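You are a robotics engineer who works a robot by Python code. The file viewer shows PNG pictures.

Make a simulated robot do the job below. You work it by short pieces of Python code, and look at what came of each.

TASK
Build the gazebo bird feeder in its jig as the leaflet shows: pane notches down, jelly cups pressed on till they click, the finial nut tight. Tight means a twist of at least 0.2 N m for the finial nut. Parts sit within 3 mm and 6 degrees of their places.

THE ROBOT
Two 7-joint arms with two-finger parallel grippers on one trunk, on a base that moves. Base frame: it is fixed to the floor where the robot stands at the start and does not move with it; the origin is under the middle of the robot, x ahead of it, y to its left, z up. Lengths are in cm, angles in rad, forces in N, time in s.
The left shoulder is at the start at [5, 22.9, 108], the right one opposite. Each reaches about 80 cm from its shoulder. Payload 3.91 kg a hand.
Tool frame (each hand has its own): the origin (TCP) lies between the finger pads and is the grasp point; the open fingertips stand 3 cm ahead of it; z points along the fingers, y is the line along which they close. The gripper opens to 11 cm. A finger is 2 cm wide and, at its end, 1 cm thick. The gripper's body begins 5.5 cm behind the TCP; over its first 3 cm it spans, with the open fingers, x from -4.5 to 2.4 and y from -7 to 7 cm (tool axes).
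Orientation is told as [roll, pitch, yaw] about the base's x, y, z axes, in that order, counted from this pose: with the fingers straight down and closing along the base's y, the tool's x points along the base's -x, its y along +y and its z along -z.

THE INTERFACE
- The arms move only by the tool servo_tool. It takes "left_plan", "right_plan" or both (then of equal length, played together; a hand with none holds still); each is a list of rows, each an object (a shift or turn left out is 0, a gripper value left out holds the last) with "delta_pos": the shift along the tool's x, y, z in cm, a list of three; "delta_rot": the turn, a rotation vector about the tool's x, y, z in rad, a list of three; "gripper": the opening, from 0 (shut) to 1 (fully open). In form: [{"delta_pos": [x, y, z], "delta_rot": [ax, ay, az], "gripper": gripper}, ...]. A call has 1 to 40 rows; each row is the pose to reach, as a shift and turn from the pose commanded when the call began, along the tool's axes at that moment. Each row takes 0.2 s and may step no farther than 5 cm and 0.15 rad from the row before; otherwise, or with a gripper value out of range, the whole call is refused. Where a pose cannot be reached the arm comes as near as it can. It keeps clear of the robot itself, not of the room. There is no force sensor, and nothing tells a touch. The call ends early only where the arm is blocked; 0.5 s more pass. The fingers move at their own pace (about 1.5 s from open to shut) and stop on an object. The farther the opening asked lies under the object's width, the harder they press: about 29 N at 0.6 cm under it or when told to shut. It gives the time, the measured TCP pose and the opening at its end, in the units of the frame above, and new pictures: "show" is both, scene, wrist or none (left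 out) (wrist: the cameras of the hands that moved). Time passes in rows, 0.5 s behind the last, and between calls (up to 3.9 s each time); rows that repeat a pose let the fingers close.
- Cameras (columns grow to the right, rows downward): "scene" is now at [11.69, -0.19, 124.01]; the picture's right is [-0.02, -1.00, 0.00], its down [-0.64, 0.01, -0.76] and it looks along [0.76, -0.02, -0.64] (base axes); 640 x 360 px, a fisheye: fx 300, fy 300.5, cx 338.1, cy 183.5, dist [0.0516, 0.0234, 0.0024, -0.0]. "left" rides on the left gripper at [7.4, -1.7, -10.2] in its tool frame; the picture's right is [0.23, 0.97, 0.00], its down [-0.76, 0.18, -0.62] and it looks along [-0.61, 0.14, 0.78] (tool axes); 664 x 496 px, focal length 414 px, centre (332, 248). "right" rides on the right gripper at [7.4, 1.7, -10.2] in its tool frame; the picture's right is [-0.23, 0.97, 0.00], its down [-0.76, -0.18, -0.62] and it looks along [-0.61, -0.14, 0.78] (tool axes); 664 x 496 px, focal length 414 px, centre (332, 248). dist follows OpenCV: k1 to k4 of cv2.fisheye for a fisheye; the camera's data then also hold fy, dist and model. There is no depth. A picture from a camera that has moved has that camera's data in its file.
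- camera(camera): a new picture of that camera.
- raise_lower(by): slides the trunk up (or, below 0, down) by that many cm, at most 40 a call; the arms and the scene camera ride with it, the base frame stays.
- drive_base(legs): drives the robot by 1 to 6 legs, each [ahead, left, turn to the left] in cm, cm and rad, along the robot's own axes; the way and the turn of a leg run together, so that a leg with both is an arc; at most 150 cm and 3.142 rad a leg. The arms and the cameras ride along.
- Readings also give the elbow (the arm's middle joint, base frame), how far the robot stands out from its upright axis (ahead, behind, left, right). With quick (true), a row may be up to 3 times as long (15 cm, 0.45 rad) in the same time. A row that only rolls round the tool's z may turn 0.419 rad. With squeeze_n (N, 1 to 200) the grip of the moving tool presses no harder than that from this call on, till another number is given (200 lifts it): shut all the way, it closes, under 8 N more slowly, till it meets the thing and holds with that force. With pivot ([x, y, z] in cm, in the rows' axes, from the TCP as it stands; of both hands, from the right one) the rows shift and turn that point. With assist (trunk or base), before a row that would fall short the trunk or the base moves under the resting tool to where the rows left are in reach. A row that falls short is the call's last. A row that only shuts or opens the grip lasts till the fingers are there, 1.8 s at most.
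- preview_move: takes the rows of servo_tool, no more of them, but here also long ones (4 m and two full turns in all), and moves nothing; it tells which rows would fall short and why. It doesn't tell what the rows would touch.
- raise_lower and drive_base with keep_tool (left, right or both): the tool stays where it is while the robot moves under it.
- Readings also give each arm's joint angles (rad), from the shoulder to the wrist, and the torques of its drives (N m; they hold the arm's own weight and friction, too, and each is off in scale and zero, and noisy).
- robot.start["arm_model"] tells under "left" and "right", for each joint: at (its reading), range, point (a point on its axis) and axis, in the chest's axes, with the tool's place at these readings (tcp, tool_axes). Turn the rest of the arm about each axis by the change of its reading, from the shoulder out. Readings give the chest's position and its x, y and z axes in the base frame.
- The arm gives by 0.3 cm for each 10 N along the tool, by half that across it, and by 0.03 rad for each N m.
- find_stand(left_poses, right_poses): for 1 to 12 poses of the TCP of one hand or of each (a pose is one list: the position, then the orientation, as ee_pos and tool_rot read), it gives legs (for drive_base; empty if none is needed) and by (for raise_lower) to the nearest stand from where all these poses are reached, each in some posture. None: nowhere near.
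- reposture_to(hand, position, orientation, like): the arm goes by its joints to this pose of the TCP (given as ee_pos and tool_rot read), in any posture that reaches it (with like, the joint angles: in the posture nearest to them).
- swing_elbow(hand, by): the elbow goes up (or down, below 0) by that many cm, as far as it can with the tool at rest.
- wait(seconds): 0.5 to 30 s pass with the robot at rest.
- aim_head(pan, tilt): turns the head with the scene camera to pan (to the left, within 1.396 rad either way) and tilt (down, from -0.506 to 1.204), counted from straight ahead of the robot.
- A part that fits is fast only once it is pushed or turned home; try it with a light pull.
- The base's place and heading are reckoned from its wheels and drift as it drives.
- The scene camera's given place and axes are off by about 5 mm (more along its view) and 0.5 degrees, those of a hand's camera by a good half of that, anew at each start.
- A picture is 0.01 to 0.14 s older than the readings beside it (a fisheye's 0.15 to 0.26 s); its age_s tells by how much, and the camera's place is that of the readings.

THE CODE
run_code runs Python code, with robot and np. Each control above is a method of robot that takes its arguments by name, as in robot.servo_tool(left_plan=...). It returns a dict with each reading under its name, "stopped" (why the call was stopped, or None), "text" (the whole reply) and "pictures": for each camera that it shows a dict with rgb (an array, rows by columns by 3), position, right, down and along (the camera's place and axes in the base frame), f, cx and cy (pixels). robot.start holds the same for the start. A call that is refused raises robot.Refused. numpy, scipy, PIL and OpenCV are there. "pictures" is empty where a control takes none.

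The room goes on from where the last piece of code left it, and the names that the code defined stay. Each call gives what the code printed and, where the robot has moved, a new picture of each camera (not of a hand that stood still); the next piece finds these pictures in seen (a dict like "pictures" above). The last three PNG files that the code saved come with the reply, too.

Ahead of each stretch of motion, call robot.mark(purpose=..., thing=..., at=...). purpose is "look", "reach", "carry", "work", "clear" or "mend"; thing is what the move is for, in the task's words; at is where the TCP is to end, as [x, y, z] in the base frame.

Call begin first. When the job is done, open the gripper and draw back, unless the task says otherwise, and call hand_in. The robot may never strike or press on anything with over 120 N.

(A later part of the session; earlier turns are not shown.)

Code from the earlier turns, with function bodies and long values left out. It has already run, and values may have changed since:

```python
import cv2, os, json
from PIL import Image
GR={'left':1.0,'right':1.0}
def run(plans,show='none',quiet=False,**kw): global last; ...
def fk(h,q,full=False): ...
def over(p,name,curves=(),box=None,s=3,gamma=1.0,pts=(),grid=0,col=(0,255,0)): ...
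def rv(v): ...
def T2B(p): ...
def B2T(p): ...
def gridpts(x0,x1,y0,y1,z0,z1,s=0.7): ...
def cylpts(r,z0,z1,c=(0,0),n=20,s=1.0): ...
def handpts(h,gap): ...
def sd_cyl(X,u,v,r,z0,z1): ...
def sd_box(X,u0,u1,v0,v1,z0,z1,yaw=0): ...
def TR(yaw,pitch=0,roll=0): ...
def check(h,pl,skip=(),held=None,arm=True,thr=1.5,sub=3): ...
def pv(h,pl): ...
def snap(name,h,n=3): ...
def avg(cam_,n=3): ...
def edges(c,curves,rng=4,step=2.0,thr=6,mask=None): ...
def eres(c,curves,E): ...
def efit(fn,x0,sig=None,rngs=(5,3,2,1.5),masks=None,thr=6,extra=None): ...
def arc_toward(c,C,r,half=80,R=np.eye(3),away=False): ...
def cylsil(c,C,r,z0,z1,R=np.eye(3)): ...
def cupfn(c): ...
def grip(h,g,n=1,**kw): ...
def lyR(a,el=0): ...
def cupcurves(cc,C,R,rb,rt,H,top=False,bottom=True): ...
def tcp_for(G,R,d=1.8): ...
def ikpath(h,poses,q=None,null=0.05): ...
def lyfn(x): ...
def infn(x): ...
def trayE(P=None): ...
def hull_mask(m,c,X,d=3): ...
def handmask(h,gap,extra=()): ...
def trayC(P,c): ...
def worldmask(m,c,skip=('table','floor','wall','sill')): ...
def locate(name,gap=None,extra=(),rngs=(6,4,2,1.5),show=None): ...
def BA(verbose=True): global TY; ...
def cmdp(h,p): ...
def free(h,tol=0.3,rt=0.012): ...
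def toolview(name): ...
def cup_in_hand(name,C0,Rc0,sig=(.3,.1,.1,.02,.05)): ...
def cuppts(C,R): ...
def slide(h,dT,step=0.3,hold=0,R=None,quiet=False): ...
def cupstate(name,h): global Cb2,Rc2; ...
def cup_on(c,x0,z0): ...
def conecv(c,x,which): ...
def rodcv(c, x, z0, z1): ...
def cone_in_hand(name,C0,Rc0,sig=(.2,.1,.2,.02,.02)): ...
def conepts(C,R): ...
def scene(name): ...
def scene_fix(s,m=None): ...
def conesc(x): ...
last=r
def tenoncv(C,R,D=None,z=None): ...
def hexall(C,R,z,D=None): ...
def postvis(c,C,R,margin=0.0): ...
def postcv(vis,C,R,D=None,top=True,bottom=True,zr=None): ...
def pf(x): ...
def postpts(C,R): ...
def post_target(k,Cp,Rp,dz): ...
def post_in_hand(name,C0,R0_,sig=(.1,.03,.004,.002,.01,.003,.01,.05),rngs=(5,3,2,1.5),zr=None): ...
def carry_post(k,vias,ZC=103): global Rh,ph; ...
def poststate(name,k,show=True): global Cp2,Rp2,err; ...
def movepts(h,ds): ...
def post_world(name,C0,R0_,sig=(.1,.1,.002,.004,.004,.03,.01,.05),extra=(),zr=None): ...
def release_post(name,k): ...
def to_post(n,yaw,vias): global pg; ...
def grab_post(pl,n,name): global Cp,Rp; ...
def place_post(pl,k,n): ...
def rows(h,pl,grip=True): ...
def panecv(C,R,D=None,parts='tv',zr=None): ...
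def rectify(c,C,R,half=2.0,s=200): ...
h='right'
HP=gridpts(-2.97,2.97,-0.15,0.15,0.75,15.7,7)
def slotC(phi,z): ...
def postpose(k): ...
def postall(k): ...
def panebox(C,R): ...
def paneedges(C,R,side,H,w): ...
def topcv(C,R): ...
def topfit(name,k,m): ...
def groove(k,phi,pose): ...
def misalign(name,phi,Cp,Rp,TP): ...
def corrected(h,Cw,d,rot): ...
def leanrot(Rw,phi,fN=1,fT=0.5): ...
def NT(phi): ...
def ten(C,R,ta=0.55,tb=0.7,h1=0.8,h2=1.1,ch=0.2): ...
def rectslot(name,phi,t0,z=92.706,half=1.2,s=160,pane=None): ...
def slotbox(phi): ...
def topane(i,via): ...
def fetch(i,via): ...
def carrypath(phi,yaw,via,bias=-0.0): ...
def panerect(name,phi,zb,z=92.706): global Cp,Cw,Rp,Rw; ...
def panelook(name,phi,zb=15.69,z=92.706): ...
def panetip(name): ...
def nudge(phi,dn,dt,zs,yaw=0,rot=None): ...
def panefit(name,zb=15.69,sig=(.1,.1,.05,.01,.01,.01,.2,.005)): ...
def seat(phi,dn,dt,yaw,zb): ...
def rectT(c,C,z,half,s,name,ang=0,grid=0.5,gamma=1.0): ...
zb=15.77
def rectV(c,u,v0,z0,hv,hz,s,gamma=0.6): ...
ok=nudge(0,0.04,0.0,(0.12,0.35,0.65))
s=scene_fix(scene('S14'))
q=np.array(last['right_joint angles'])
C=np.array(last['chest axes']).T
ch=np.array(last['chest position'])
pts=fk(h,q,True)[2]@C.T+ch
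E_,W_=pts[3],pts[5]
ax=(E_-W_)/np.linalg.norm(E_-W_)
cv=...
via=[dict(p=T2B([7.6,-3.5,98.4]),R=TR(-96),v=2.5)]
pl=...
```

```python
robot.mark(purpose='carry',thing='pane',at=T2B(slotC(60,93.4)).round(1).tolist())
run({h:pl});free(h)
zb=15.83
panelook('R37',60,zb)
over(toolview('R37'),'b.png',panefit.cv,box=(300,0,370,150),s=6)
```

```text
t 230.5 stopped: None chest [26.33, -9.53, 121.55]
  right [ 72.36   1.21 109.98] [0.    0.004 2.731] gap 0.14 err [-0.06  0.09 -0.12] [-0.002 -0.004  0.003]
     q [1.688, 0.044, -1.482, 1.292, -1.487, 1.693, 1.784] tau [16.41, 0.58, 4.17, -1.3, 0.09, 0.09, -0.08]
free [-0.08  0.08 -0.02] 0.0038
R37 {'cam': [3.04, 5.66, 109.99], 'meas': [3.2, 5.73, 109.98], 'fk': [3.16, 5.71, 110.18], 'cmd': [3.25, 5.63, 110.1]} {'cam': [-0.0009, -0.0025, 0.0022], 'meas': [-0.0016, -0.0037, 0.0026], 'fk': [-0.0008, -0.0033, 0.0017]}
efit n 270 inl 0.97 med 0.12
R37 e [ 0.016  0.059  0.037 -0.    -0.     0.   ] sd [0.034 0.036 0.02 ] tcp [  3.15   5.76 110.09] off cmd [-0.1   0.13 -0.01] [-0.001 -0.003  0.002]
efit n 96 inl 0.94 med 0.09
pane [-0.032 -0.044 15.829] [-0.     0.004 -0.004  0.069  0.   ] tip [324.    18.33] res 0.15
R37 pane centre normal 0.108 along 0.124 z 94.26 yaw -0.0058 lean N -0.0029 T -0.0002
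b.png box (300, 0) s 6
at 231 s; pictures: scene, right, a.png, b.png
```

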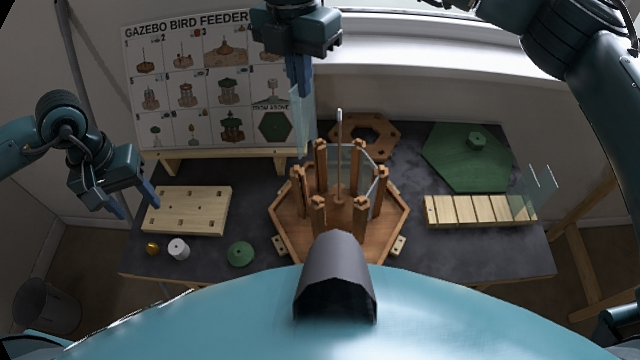

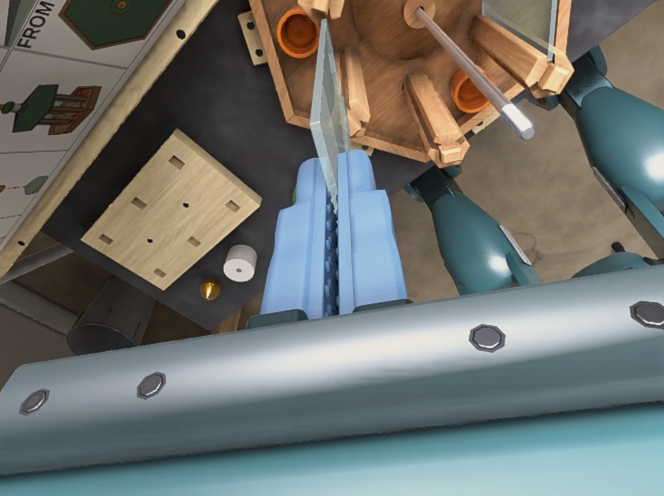

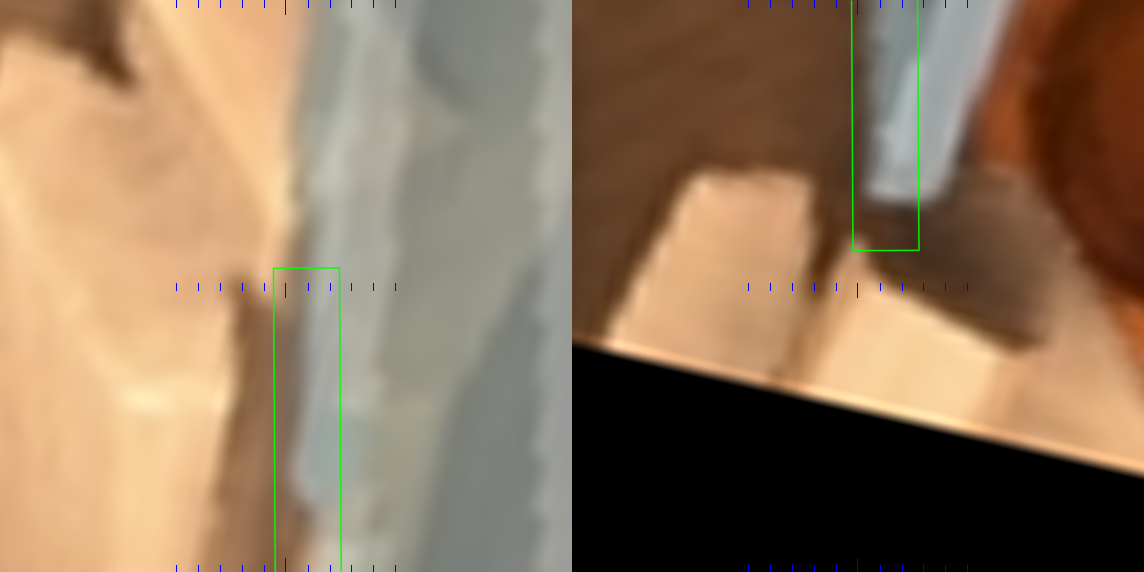

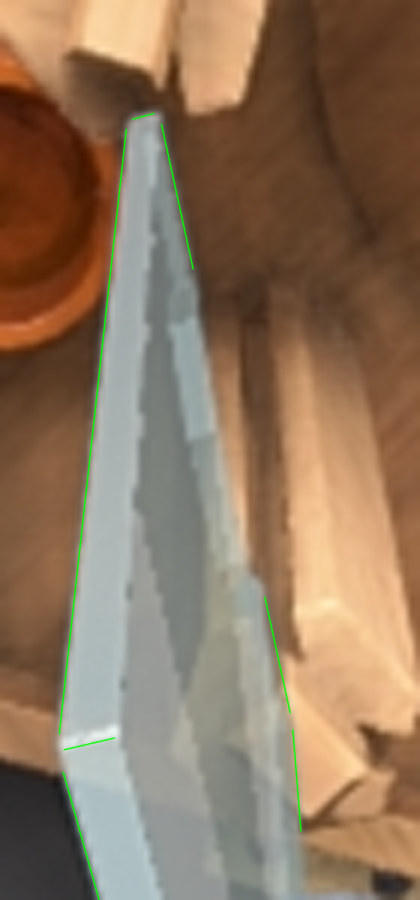

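```python
nudge(60,-0.135,-0.07,(0.2,0.45,0.75,1.0,1.25))
panelook('R38',60,zb)
```

```text
tau [15.95, 0.77, 3.89, -1.09]
free [-0.02 -0.02  0.12] 0.0035
R38 {'cam': [3.22, 5.47, 108.8], 'meas': [3.27, 5.46, 108.91], 'fk': [3.18, 5.47, 109.02], 'cmd': [3.24, 5.48, 108.85]} {'cam': [-0.002, -0.0028, 0.0028], 'meas': [-0.0016, -0.0037, 0.0026], 'fk': [-0.0009, -0.0015, 0.003]}
efit n 280 inl 0.98 med 0.12
R38 e [-0.008  0.039  0.016 -0.     0.     0.   ] sd [0.032 0.035 0.019] tcp [  3.22   5.51 108.93] off cmd [-0.02  0.03  0.08] [-0.002 -0.003  0.003]
efit n 95 inl 0.95 med 0.19
pane [-0.041 -0.037 15.832] [-0.001  0.002 -0.003  0.034  0.   ] tip [323.    18.91] res 0.09
R38 pane centre normal -0.093 along -0.043 z 93.10 yaw -0.0060 lean N -0.0019 T -0.0030
at 232 s; pictures: scene, right, a.png
```

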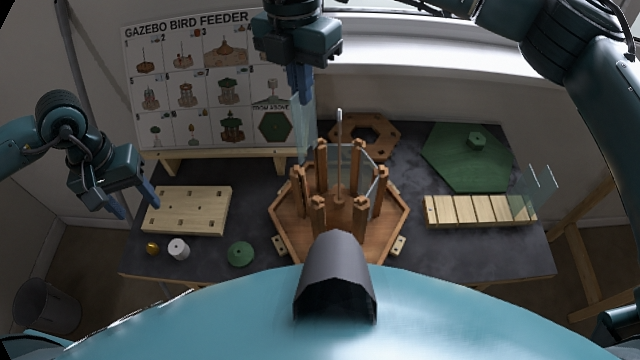

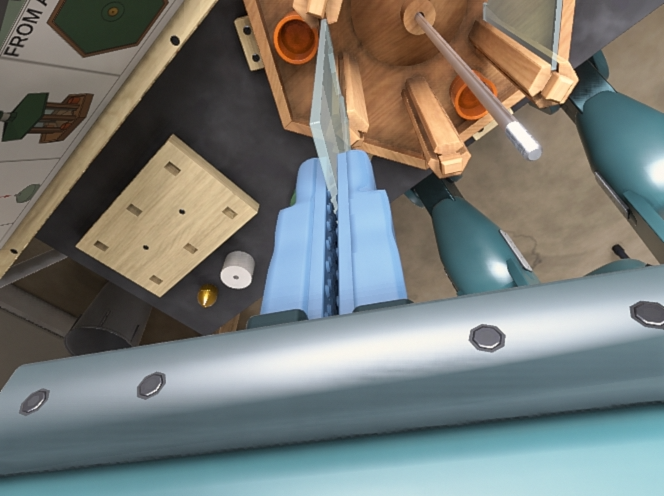

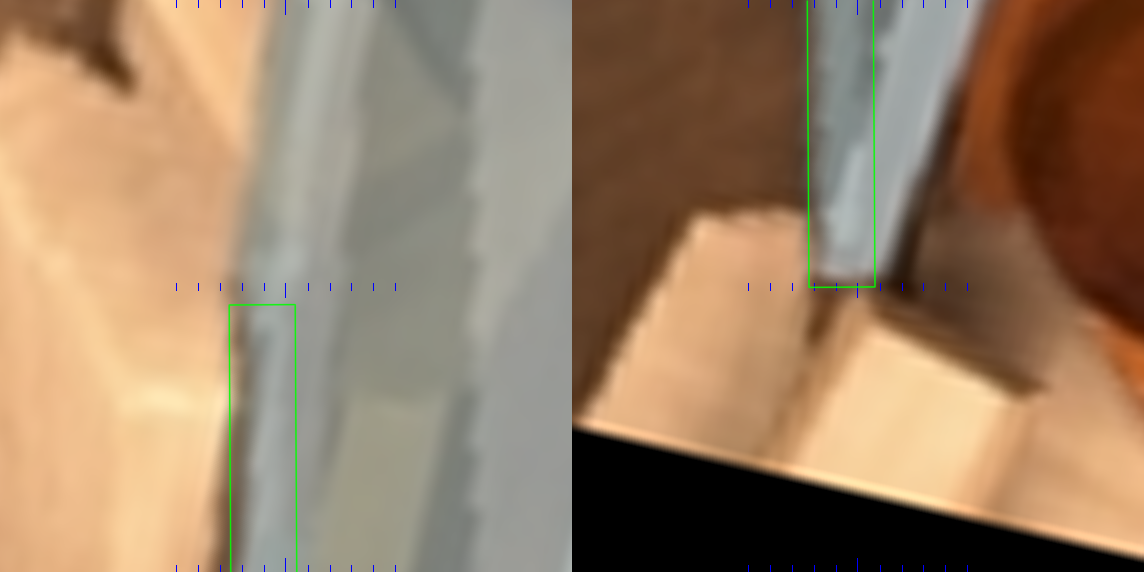

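```python
t0=last['right_joint torques'][0]
ok=nudge(60,0.07,0.04,(0.1,0.25,0.5,0.8),yaw=-0.003)
if ok and last['right_joint torques'][0]>t0-1.0:
    pl=seat(60,0.02,0.0,0,zb);run({h:pl});free(h)
    c=snap('R39',h);over(c,'a.png',box=(150,0,664,300),s=2)
else: panelook('R39',60,zb)
```

```text
tau [16.0, 0.76, 3.96, -0.95]
free [-0.   -0.02  0.03] 0.0031
right 15 rows; near: [(('body', 'rod'), (0.76, 14))] joint margin 0.38 [ 1.49  0.03 -1.77  1.27 -1.59  1.36  1.78]
t 236.2 stopped: None chest [26.32, -9.53, 121.55]
  right [72.51  1.05 93.48] [0.    0.004 2.724] gap 0.14 err [ 0.08 -0.02  0.14] [-0.002 -0.004 -0.001]
     q [1.424, 0.044, -1.665, 1.279, -1.686, 1.433, 1.784] tau [16.31, -0.74, 3.76, -0.84, -0.15, 0.08, 0.02]
free [ 0.02 -0.02  0.14] 0.0042
R39 {'cam': [3.24, 5.48, 93.41], 'meas': [3.33, 5.55, 93.48], 'fk': [3.22, 5.55, 93.47], 'cmd': [3.25, 5.58, 93.34]} {'cam': [-0.0003, -0.0015, -0.0011], 'meas': [-0.0016, -0.0037, -0.0014], 'fk': [-0.0004, -0.0023, -0.0034]}
a.png box (150, 0) s 2
at 236 s; pictures: scene, right, a.png
```

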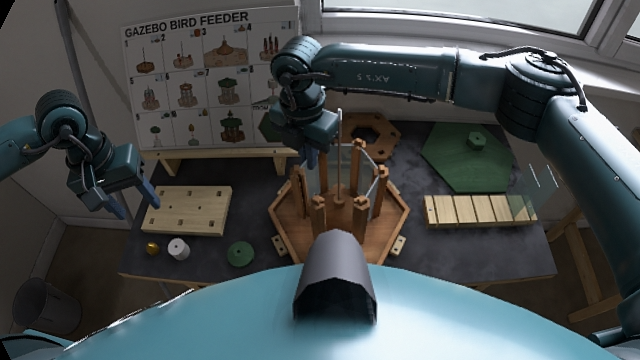

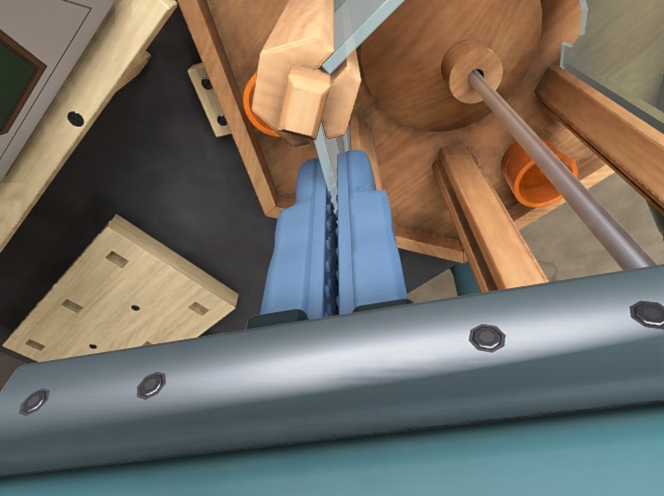

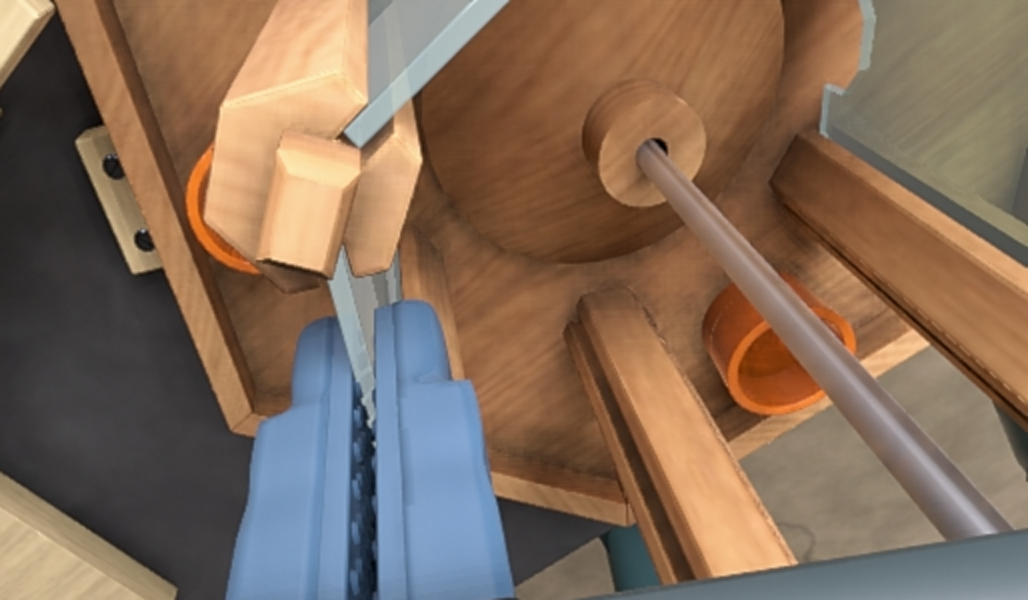

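```python
slotbox(60)
GR[h]=0.3;via=[dict(p=T2B([4.4,6.4,99.5]),v=2.2),dict(p=T2B([7.6,3.5,102.6]),R=TR(-207),v=3.5),dict(p=T2B([8.0,-4,102.6]),R=TR(-202),v=4)];pl=topane(4,via);check(h,pl,thr=3);GR[h]=0.
print([B2T(x[0]).round(1).tolist() for x in pl])
```

```text
right 22 rows; near: [(('fing', 'pane5'), (0.5, 21)), (('fing', 'pane4'), (0.56, 19)), (('body', 'rod'), (0.76, 1)), (('fing', 'set60_1'), (1.41, 1)), (('fing', 'set60_0'), (1.5, 1)), (('fing', 'set60_2'), (1.53, 1)), (('fing', 'post30'), (1.55, 2)), (('fing', 'post90'), (1.75, 1)), (('arm', 'rod'), (1.96, 0)), (('wrist', 'rod'), (2.26, 1))] joint margin 0.43 [ 1.4   1.23 -1.68  1.65 -1.65  1.3   0.44]
[[3.3, 5.6, 94.2], [3.3, 5.6, 96.0], [3.6, 5.8, 97.8], [4.7, 6.0, 99.7], [6.6, 4.4, 101.6], [7.7, 1.4, 102.6], [7.9, -2.5, 102.6], [7.5, -6.4, 102.3], [6.7, -10.2, 101.7], [5.9, -14.0, 101.2], [5.1, -17.8, 100.7], [4.3, -21.7, 100.1], [3.5, -25.5, 99.6], [2.6, -29.3, 99.1], [1.8, -33.1, 98.5], [1.0, -36.9, 98.0], [0.5, -39.8, 97.2], [0.4, -40.6, 96.0], [0.4, -40.6, 94.9], [0.4, -40.6, 93.8], [0.4, -40.6, 92.7], [0.4, -40.6, 92.2]]
at 236 s; pictures: none, as the robot has not moved
```

```python
fetch(4,via)
pl=carrypath(120,-150,[dict(p=T2B([-1.0,-34,111.3]),R=TR(-176),v=3.5),dict(p=T2B([-7.0,-5,111.3]),R=TR(-160),v=4),dict(p=T2B([-6.5,2,111.2]),R=TR(-154),v=3.5),dict(p=T2B([-3.9,5.2,110.9]),R=TR(-150),v=2.5)])
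check(h,pl,held=HP,thr=2.5);pv(h,pl)
```

```text
t 241.6 stopped: None chest [26.32, -9.54, 121.51]
  right [ 74.67 -45.28  92.18] [-0.002 -0.001 -3.035] gap 3.28 err [-0.07 -0.09 -0.02] [ 0.002  0.001 -0.004]
     q [1.381, 1.232, -1.655, 1.656, -1.656, 1.314, 0.445] tau [10.41, 1.0, 4.12, -1.03, -0.16, -0.07, -0.02]
free [-0.06 -0.06  0.02] 0.0044
gap 0.17
right 22 rows; near: [(('held', 'grack'), (-0.78, 1)), (('held', 'post150'), (0.5, 21)), (('held', 'post90'), (0.5, 21)), (('held', 'table'), (0.74, 0)), (('held', 'post210'), (1.95, 16)), (('fing', 'pane5'), (2.08, 0)), (('held', 'roof'), (2.45, 0))] joint margin 0.23 [ 1.86  0.1  -1.66  1.57 -1.28  1.51  0.92]
every row is in reach
at 242 s; pictures: scene, right
```

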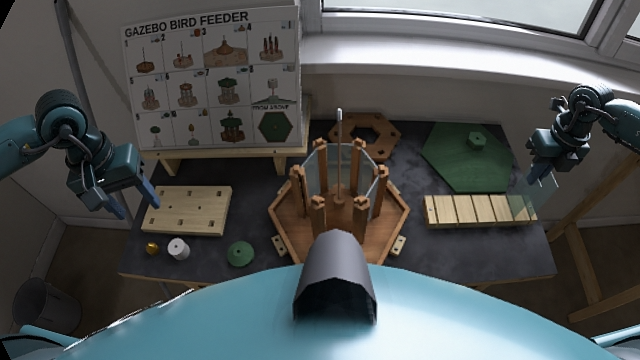

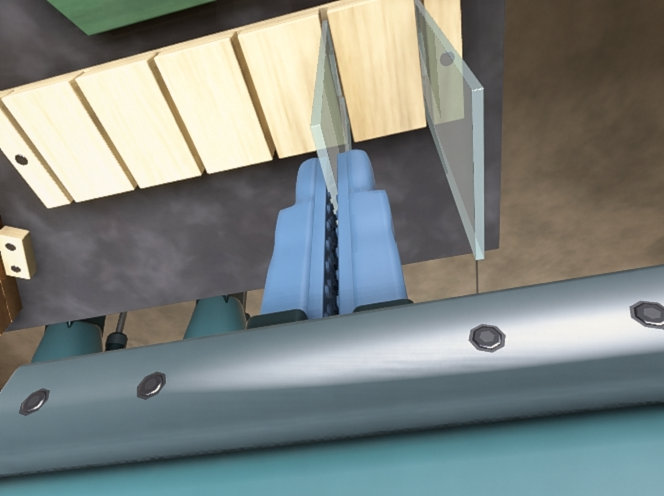

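```python
robot.mark(purpose='carry',thing='pane',at=T2B(slotC(120,93.4)).round(1).tolist())
run({h:pl});free(h)
zb=15.75
panelook('R40',120,zb)
over(toolview('R40'),'b.png',panefit.cv,box=(300,0,370,150),s=6)
```

```text
t 247.4 stopped: None chest [26.35, -9.62, 121.26]
  right [ 65.94   0.38 110.14] [ 0.001  0.001 -2.509] gap 0.17 err [-0.02 -0.02  0.04] [-0.    -0.001 -0.001]
     q [1.742, 0.105, -1.515, 1.566, -1.401, 1.646, 0.951] tau [15.43, 0.43, 3.89, -1.41, -0.11, -0.1, 0.01]
free [-0.02 -0.06  0.07] 0.002
R40 {'cam': [-3.25, 5.56, 110.22], 'meas': [-3.28, 5.61, 110.14], 'fk': [-3.27, 5.54, 110.2], 'cmd': [-3.25, 5.63, 110.1]} {'cam': [-0.0015, -0.0013, -0.0013], 'meas': [-0.0002, -0.0014, -0.0015], 'fk': [-0.0015, -0.0004, 0.0014]}
efit n 258 inl 0.96 med 0.12
R40 e [ 0.001  0.143 -0.059  0.    -0.     0.   ] sd [0.036 0.04  0.02 ] tcp [ -3.25   5.71 110.13] off cmd [0.   0.08 0.03] [-0.001 -0.001 -0.   ]
efit n 95 inl 0.98 med 0.14
pane [-0.106 -0.037 15.75 ] [-0.001  0.002 -0.     0.034  0.   ] tip [324.    20.26] res 0.11
R40 pane centre normal 0.086 along 0.055 z 94.38 yaw 0.0002 lean N -0.0007 T -0.0060
b.png box (300, 0) s 6
at 247 s; pictures: scene, right, a.png, b.png
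```

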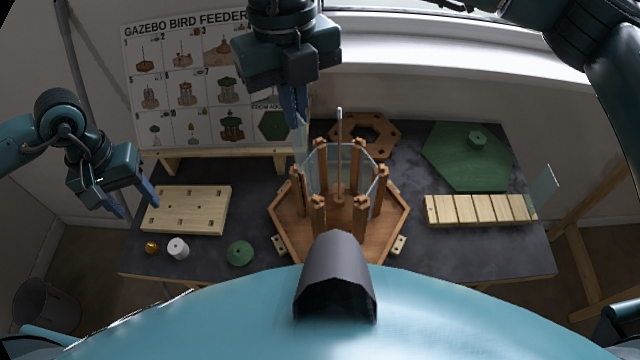

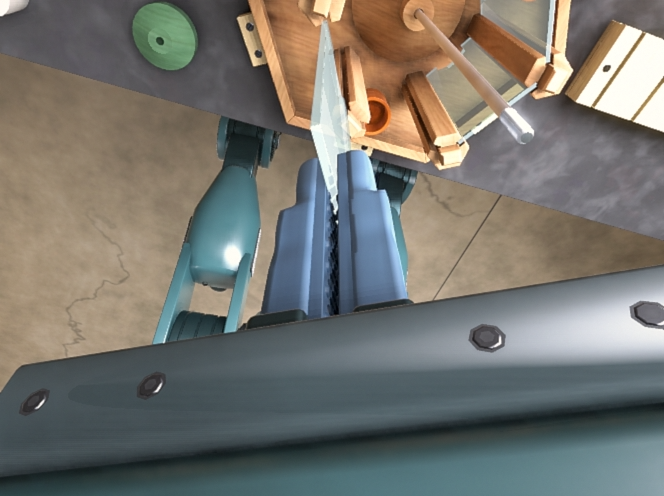

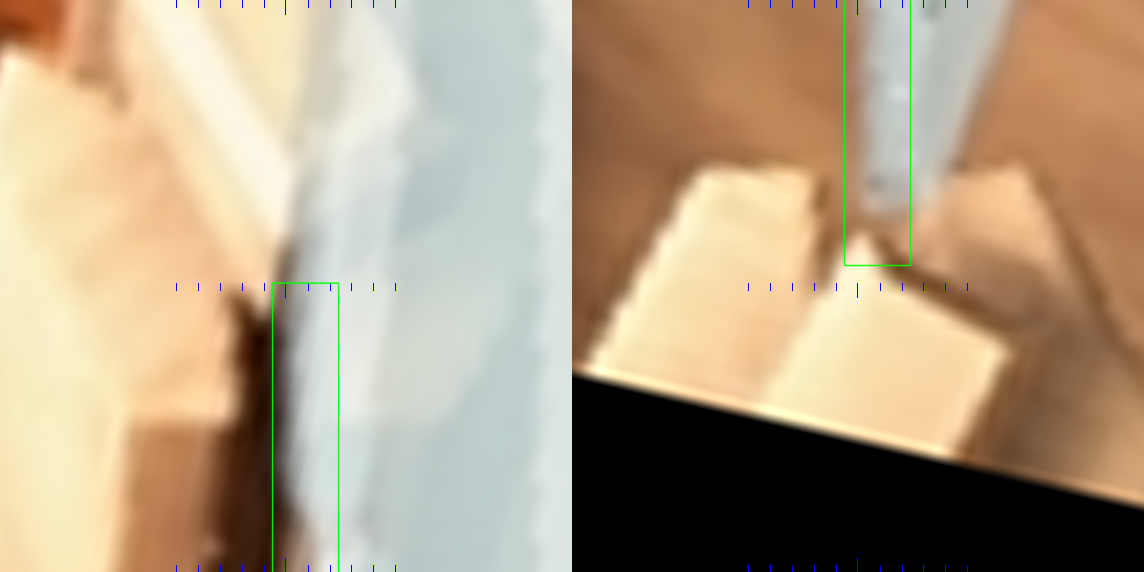

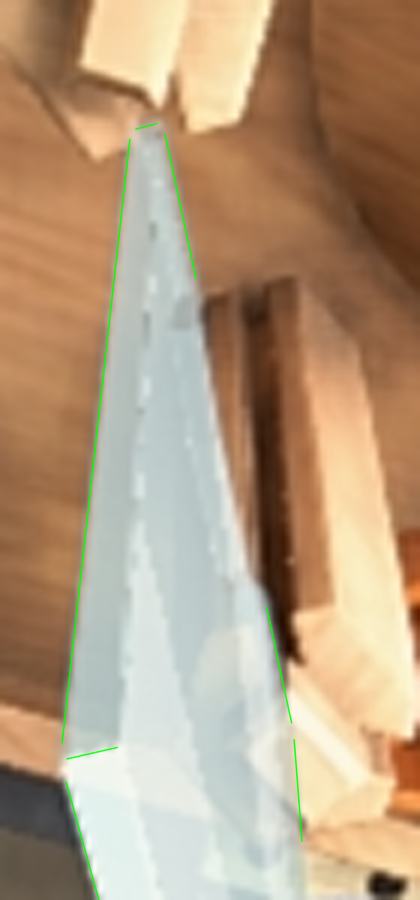

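```python
nudge(120,-0.08,-0.01,(0.2,0.5,0.8,1.1,1.35),yaw=0.005)
panelook('R41',120,zb)
```

```text
tau [14.83, 1.11, 4.17, -1.53]
free [ 0.02 -0.14 -0.04] 0.0057
R41 {'cam': [-3.12, 5.49, 108.82], 'meas': [-3.18, 5.41, 108.6], 'fk': [-3.22, 5.44, 108.82], 'cmd': [-3.2, 5.57, 108.75]} {'cam': [-0.0022, -0.0017, -0.0046], 'meas': [-0.0002, -0.0014, -0.0065], 'fk': [-0.0024, -0.0009, -0.0051]}
efit n 271 inl 0.96 med 0.12
R41 e [-0.025  0.184  0.017  0.    -0.     0.   ] sd [0.035 0.034 0.021] tcp [ -3.17   5.63 108.76] off cmd [0.03 0.07 0.01] [-0.002 -0.001 -0.005]
efit n 94 inl 0.99 med 0.11
pane [-0.222 -0.059 15.748] [-0.    -0.004 -0.002 -0.039  0.   ] tip [324.    23.24] res -0.13
R41 pane centre normal -0.006 along 0.150 z 93.01 yaw -0.0018 lean N -0.0009 T -0.0119
at 249 s; pictures: scene, right, a.png
```

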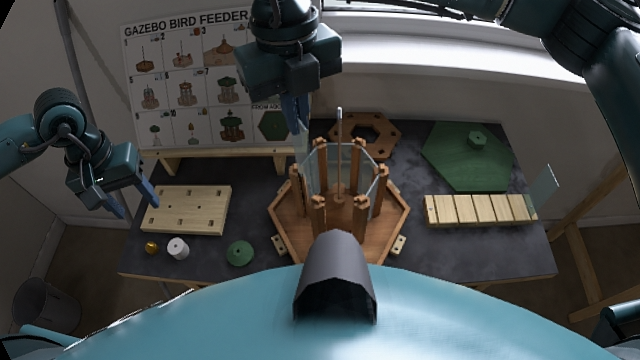

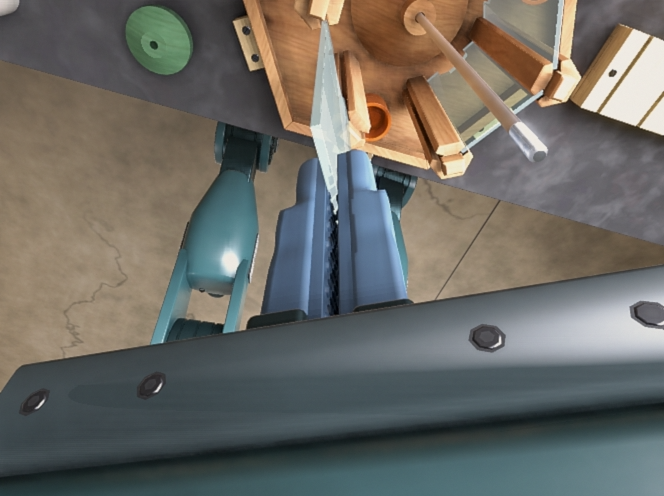

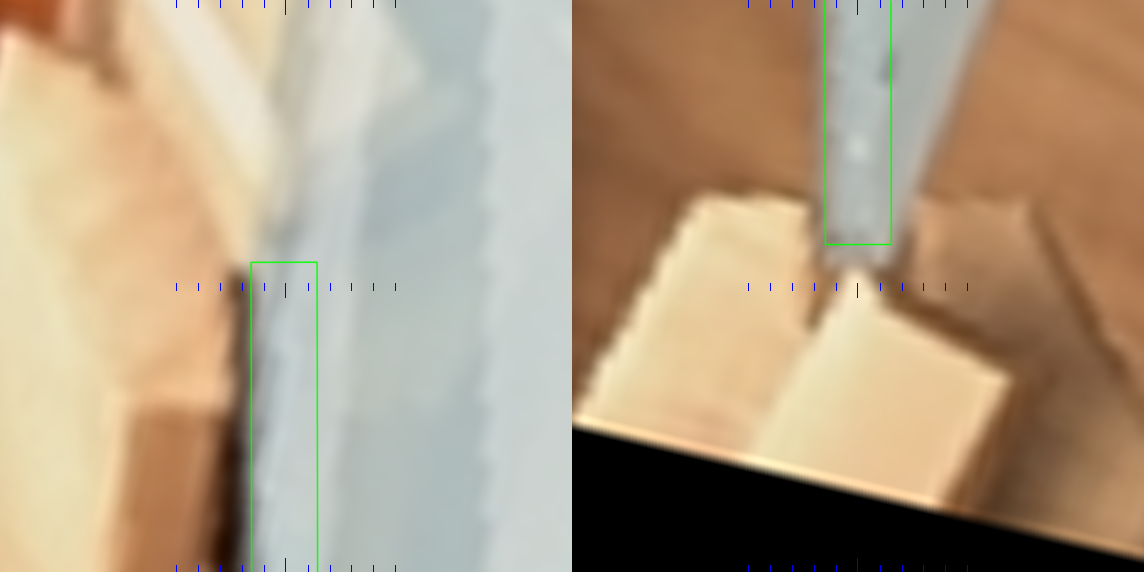

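```python
t0=last['right_joint torques'][0]
ok=nudge(120,0.01,0.0,(0.2,0.45,0.72))
if ok and last['right_joint torques'][0]>t0-1.0:
    pl=seat(120,0.02,0.0,0,zb);run({h:pl});free(h)
    c=snap('R42',h);over(c,'a.png',box=(150,0,664,300),s=2)
else: panelook('R42',120,zb)
```

```text
tau [14.38, 0.97, 4.24, -1.66]
free [-0.07 -0.03  0.03] 0.0049
right 15 rows; near: [(('body', 'rod'), (0.75, 6))] joint margin 0.42 [ 1.53  0.08 -1.81  1.55 -1.61  1.33  0.96]
t 252.9 stopped: None chest [26.34, -9.62, 121.27]
  right [66.06  0.36 93.48] [ 0.     0.002 -2.5  ] gap 0.17 err [ 0.06 -0.01  0.22] [ 0.001 -0.002  0.003]
     q [1.475, 0.094, -1.742, 1.562, -1.669, 1.393, 0.956] tau [14.04, -0.35, 3.85, -0.45, -0.09, -0.11, -0.01]
free [-0.01 -0.06  0.18] 0.006
R42 {'cam': [-3.35, 5.65, 93.4], 'meas': [-3.16, 5.58, 93.48], 'fk': [-3.32, 5.48, 93.4], 'cmd': [-3.22, 5.59, 93.26]} {'cam': [-0.0008, -0.0011, 0.0017], 'meas': [0.0012, -0.0016, 0.0025], 'fk': [-0.0024, -0.0029, 0.0046]}
a.png box (150, 0) s 2
at 253 s; pictures: scene, right, a.png
```

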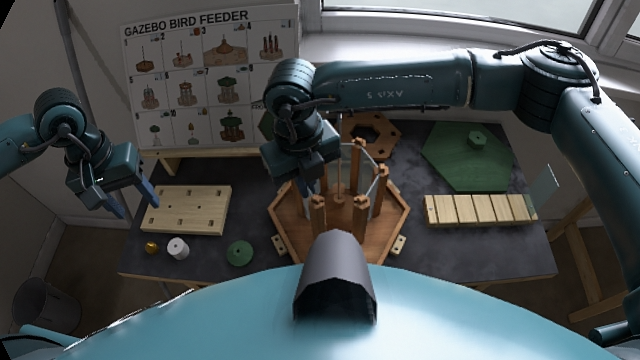

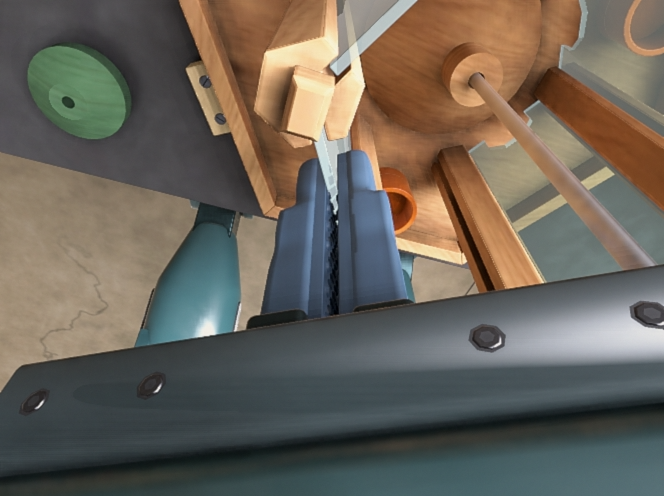

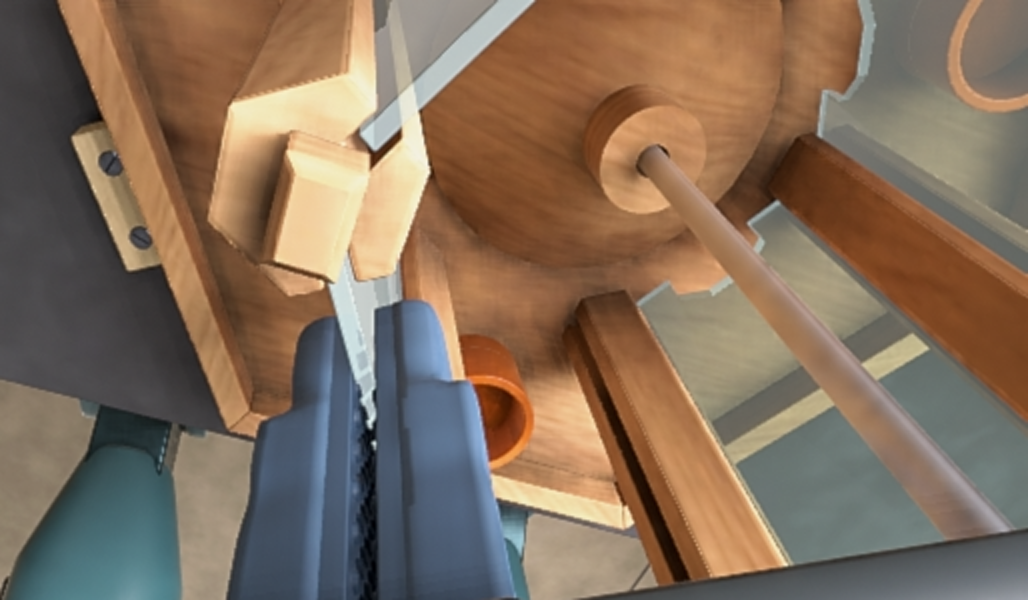

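```python
slotbox(120)
GR[h]=0.3;via=[dict(p=T2B([-4.4,6.4,99.5]),v=2.2),dict(p=T2B([-7.6,3.5,102.6]),R=TR(-153),v=3.5),dict(p=T2B([-8.0,-4,102.6]),R=TR(-158),v=4)];pl=topane(5,via);check(h,pl,thr=2);GR[h]=0.
fetch(5,via)
pl=carrypath(180,-90,[dict(p=T2B([-0.8,-39,111.3]),R=TR(-170),v=3.5),dict(p=T2B([-6.6,-2.0,111.0]),R=TR(-93),v=4,w=0.14)])
check(h,pl,held=HP,thr=2.5);pv(h,pl)
```

```text
right 23 rows; near: [(('fing', 'pane5'), (0.6, 22)), (('body', 'rod'), (0.75, 0)), (('fing', 'set120_1'), (1.4, 0)), (('fing', 'set120_0'), (1.51, 0)), (('fing', 'set120_2'), (1.51, 1)), (('fing', 'post150'), (1.58, 2)), (('fing', 'post90'), (1.71, 0))] joint margin 0.42 [ 1.41  1.27 -1.69  1.55 -1.61  1.3   0.29]
t 258.4 stopped: None chest [26.41, -9.62, 121.33]
  right [ 75.33 -49.98  92.25] [ 0.     0.003 -3.03 ] gap 3.28 err [ 0.03 -0.03  0.05] [ 0.    -0.003  0.001]
     q [1.429, 1.274, -1.714, 1.553, -1.611, 1.292, 0.29] tau [11.05, 1.09, 4.34, -0.99, -0.08, -0.09, -0.07]
free [ 0.04 -0.07 -0.  ] 0.0028
gap 0.17
right 21 rows; near: [(('held', 'grack'), (-0.81, 1)), (('held', 'post210'), (0.5, 20)), (('held', 'post150'), (0.5, 20)), (('held', 'table'), (0.74, 0))] joint margin 0.22 [ 1.86  0.3  -1.62  1.84 -1.3   1.53 -0.04]
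every row is in reach
at 259 s; pictures: scene, right
```

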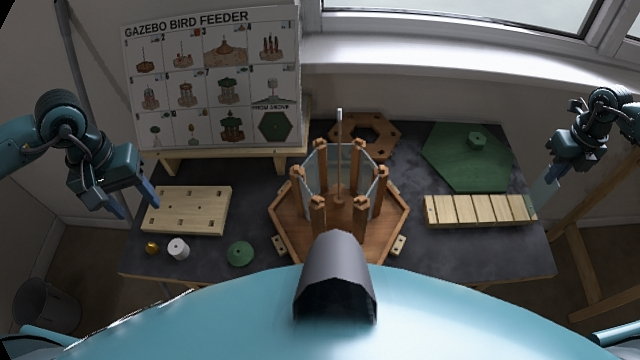

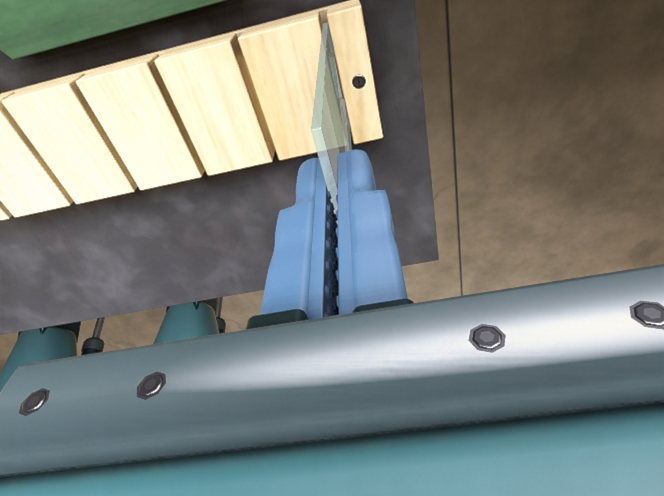

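```python
robot.mark(purpose='carry',thing='pane',at=T2B(slotC(180,93.4)).round(1).tolist())
run({h:pl});free(h)
zb=15.75
panelook('R43',180,zb)
over(toolview('R43'),'b.png',panefit.cv,box=(300,0,370,150),s=6)
s=scene_fix(scene('S15'))
im,gv,gz=rectV(s,-6.5,0,96,6,6,70)
for v in(-3.75,-2.95,0,2.95,3.75):
    x=int((6-v)*70)
    for y in range(0,im.shape[0],60): cv2.line(im,(x,y),(x,y+12),(0,255,0),1)
Image.fromarray(im).save('c.png')
```

```text
t 264.2 stopped: None chest [26.37, -9.53, 121.17]
  right [ 63.37  -5.44 110.11] [-0.003 -0.003 -1.461] gap 0.17 err [0.02 0.11 0.01] [-0.003  0.003 -0.001]
     q [1.751, 0.295, -1.501, 1.834, -1.37, 1.646, -0.014] tau [14.66, 0.8, 4.41, -1.61, -0.02, -0.07, 0.0]
free [0.01 0.08 0.09] 0.0039
R43 {'cam': [-6.49, -0.04, 110.15], 'meas': [-6.47, 0.11, 110.11], 'fk': [-6.49, 0.04, 110.28], 'cmd': [-6.5, 0.0, 110.1]} {'cam': [-0.0051, 0.0023, -0.0026], 'meas': [-0.0033, 0.0027, -0.0007], 'fk': [-0.0034, 0.0018, -0.0005]}
efit n 220 inl 0.94 med 0.16
R43 e [-0.06   0.12   0.166  0.     0.     0.   ] sd [0.034 0.045 0.031] tcp [ -6.53   0.16 110.34] off cmd [-0.03  0.16  0.24] [-0.004  0.002 -0.001]
efit n 94 inl 0.99 med 0.16
pane [-0.165 -0.032 15.747] [-0.001  0.003  0.001  0.065  0.   ] tip [324.    21.44] res 0.13
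R43 pane centre normal 0.104 along 0.055 z 94.60 yaw 0.0019 lean N -0.0050 T -0.0083
b.png box (300, 0) s 6
efit n 220 inl 0.86 med 0.20
scene fix [-0.062 -0.012 -0.199  0.    -0.    -0.   ]
at 264 s; pictures: scene, right, a.png, b.png, c.png
```

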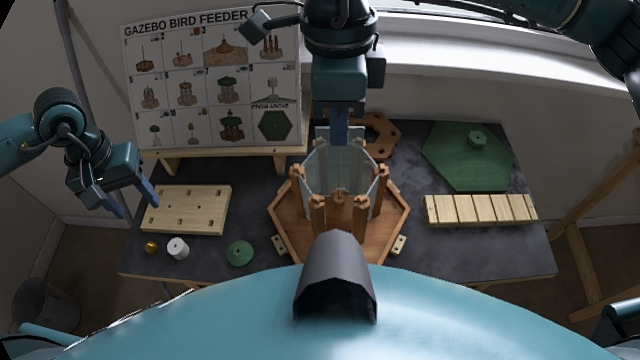

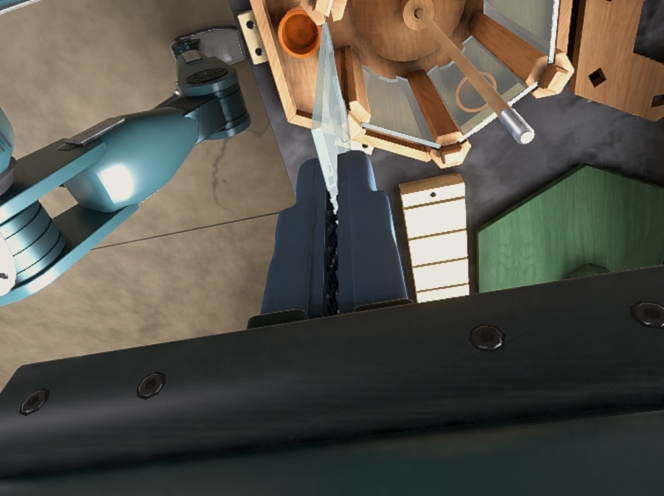

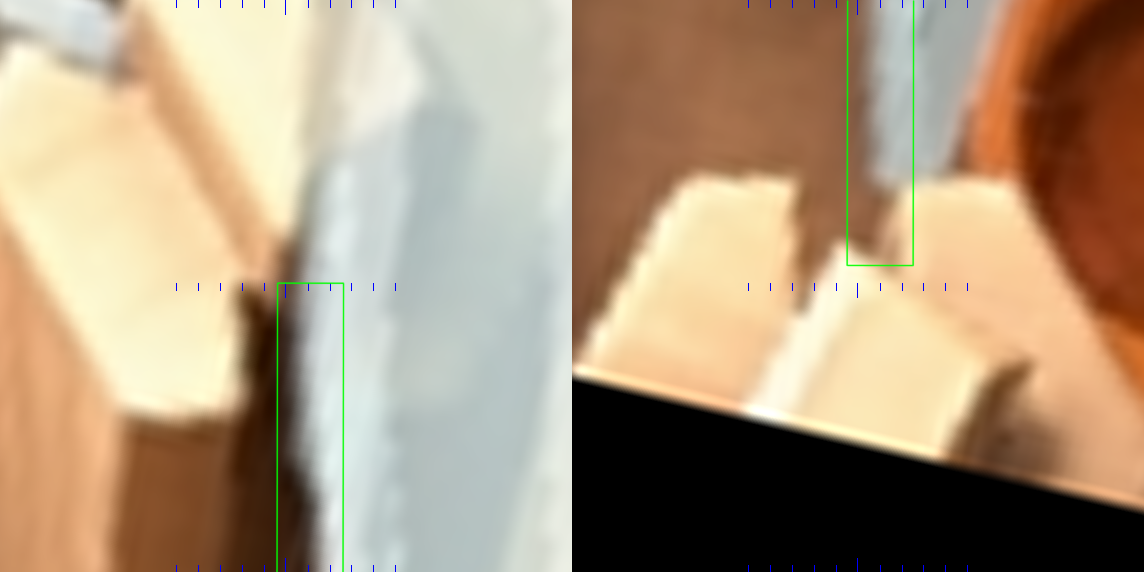

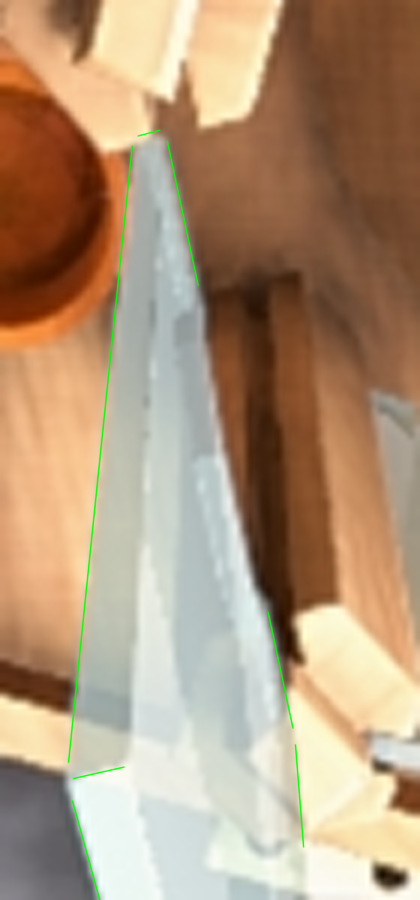

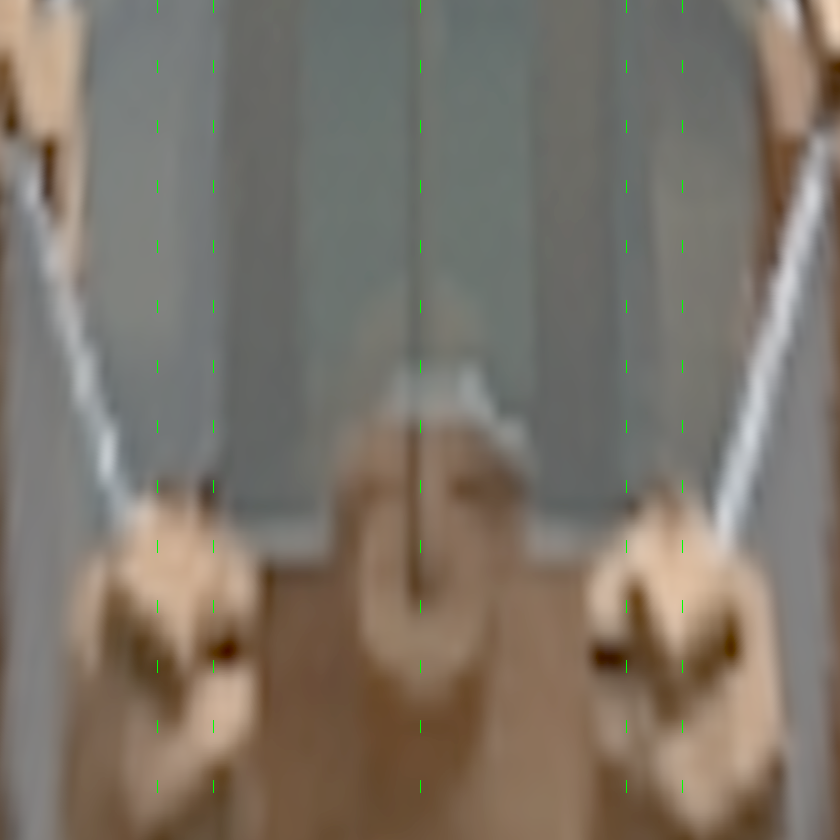

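```python
nudge(180,-0.125,-0.05,(0.2,0.5,0.8,1.1,1.35),yaw=-0.01)
panelook('R44',180,zb)
```

```text
tau [13.79, 0.41, 4.3, -1.42]
free [ 0.09 -0.04  0.08] 0.0057
R44 {'cam': [-6.29, 0.02, 108.86], 'meas': [-6.27, -0.04, 108.79], 'fk': [-6.32, 0.04, 108.86], 'cmd': [-6.37, 0.05, 108.75]} {'cam': [-0.0055, 0.0034, -0.0], 'meas': [-0.0035, 0.0047, -0.0017], 'fk': [-0.0035, 0.0045, -0.0006]}
efit n 227 inl 0.98 med 0.15
R44 e [-0.096  0.101 -0.075  0.     0.     0.   ] sd [0.033 0.051 0.029] tcp [ -6.37   0.12 108.77] off cmd [-0.    0.07  0.02] [-0.004  0.004 -0.001]
efit n 93 inl 0.96 med 0.11
pane [-0.264 -0.046 15.751] [-0.001 -0.002 -0.    -0.012  0.   ] tip [325.    23.53] res -0.01
R44 pane centre normal -0.004 along 0.196 z 93.02 yaw 0.0103 lean N -0.0071 T -0.0128
at 265 s; pictures: scene, right, a.png
```

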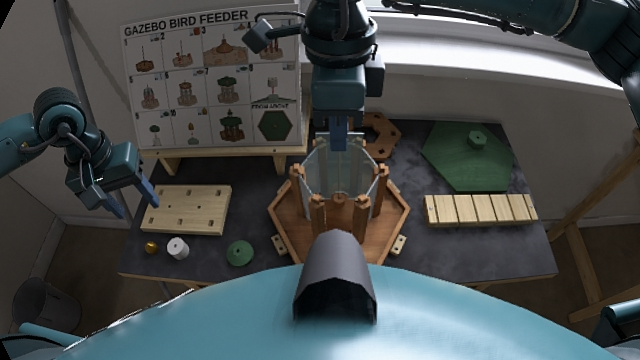

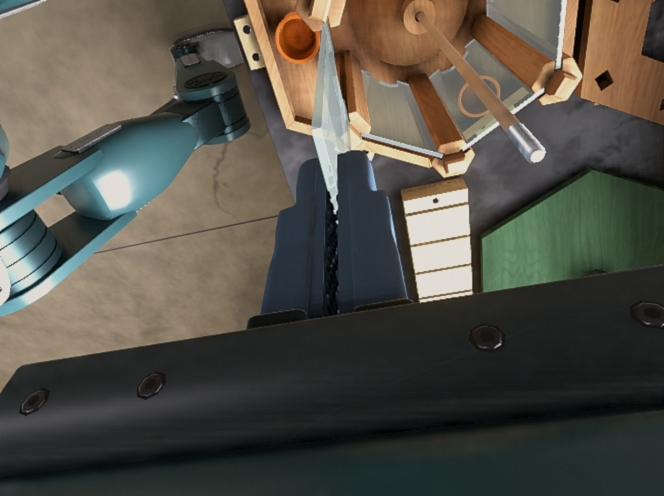

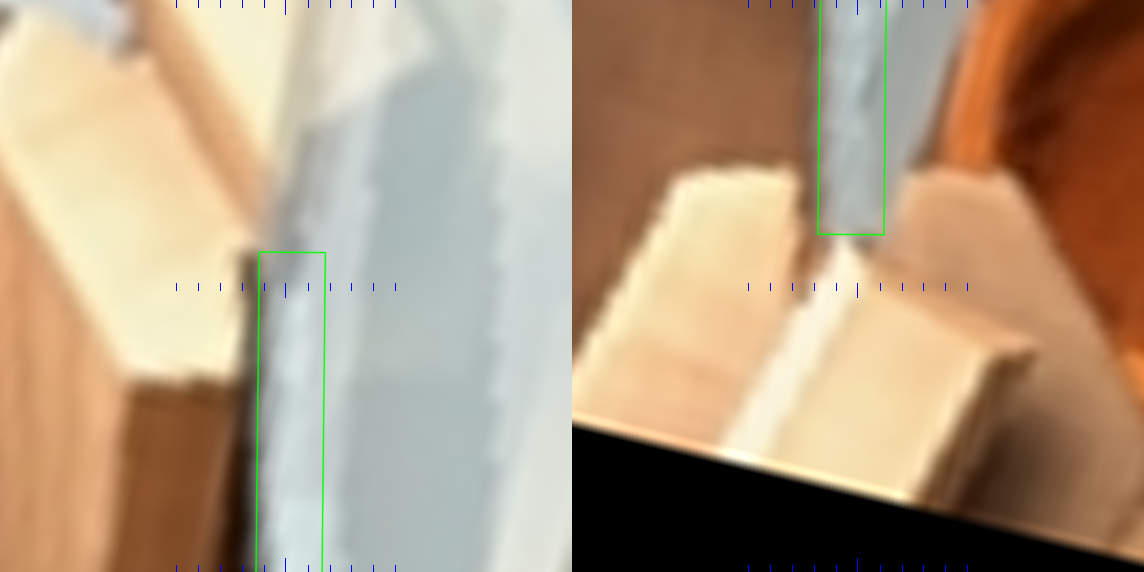

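```python
t0=last['right_joint torques'][0]
ok=nudge(180,0.0,-0.04,(0.2,0.45,0.72))
if ok and last['right_joint torques'][0]>t0-1.0:
    pl=seat(180,0.06,-0.02,0.008,zb);run({h:pl});free(h)
    c=snap('R45',h);over(c,'a.png',box=(150,0,664,300),s=2)
else: panelook('R45',180,zb)
```

```text
tau [14.2, 0.61, 4.23, -1.55]
free [0.02 0.03 0.06] 0.0048
right 15 rows; near: [(('body', 'rod'), (0.74, 14)), (('fing', 'post150'), (1.17, 9))] joint margin 0.44 [ 1.54  0.27 -1.83  1.83 -1.67  1.32  0.01]
t 269.7 stopped: None chest [26.42, -9.51, 121.45]
  right [63.43 -5.4  93.31] [-0.004 -0.002 -1.462] gap 0.17 err [0.02 0.03 0.05] [-0.002  0.004  0.   ]
     q [1.471, 0.279, -1.756, 1.82, -1.714, 1.395, -0.003] tau [13.13, -0.12, 3.72, -0.65, -0.06, -0.18, -0.08]
free [0.05 0.   0.08] 0.0068
R45 {'cam': [-6.46, -0.02, 93.39], 'meas': [-6.41, 0.14, 93.31], 'fk': [-6.36, 0.07, 93.37], 'cmd': [-6.43, 0.11, 93.26]} {'cam': [-0.0046, 0.0045, -0.0004], 'meas': [-0.0024, 0.0038, 0.0003], 'fk': [-0.0057, 0.0037, 0.0007]}
a.png box (150, 0) s 2
at 270 s; pictures: scene, right, a.png
```

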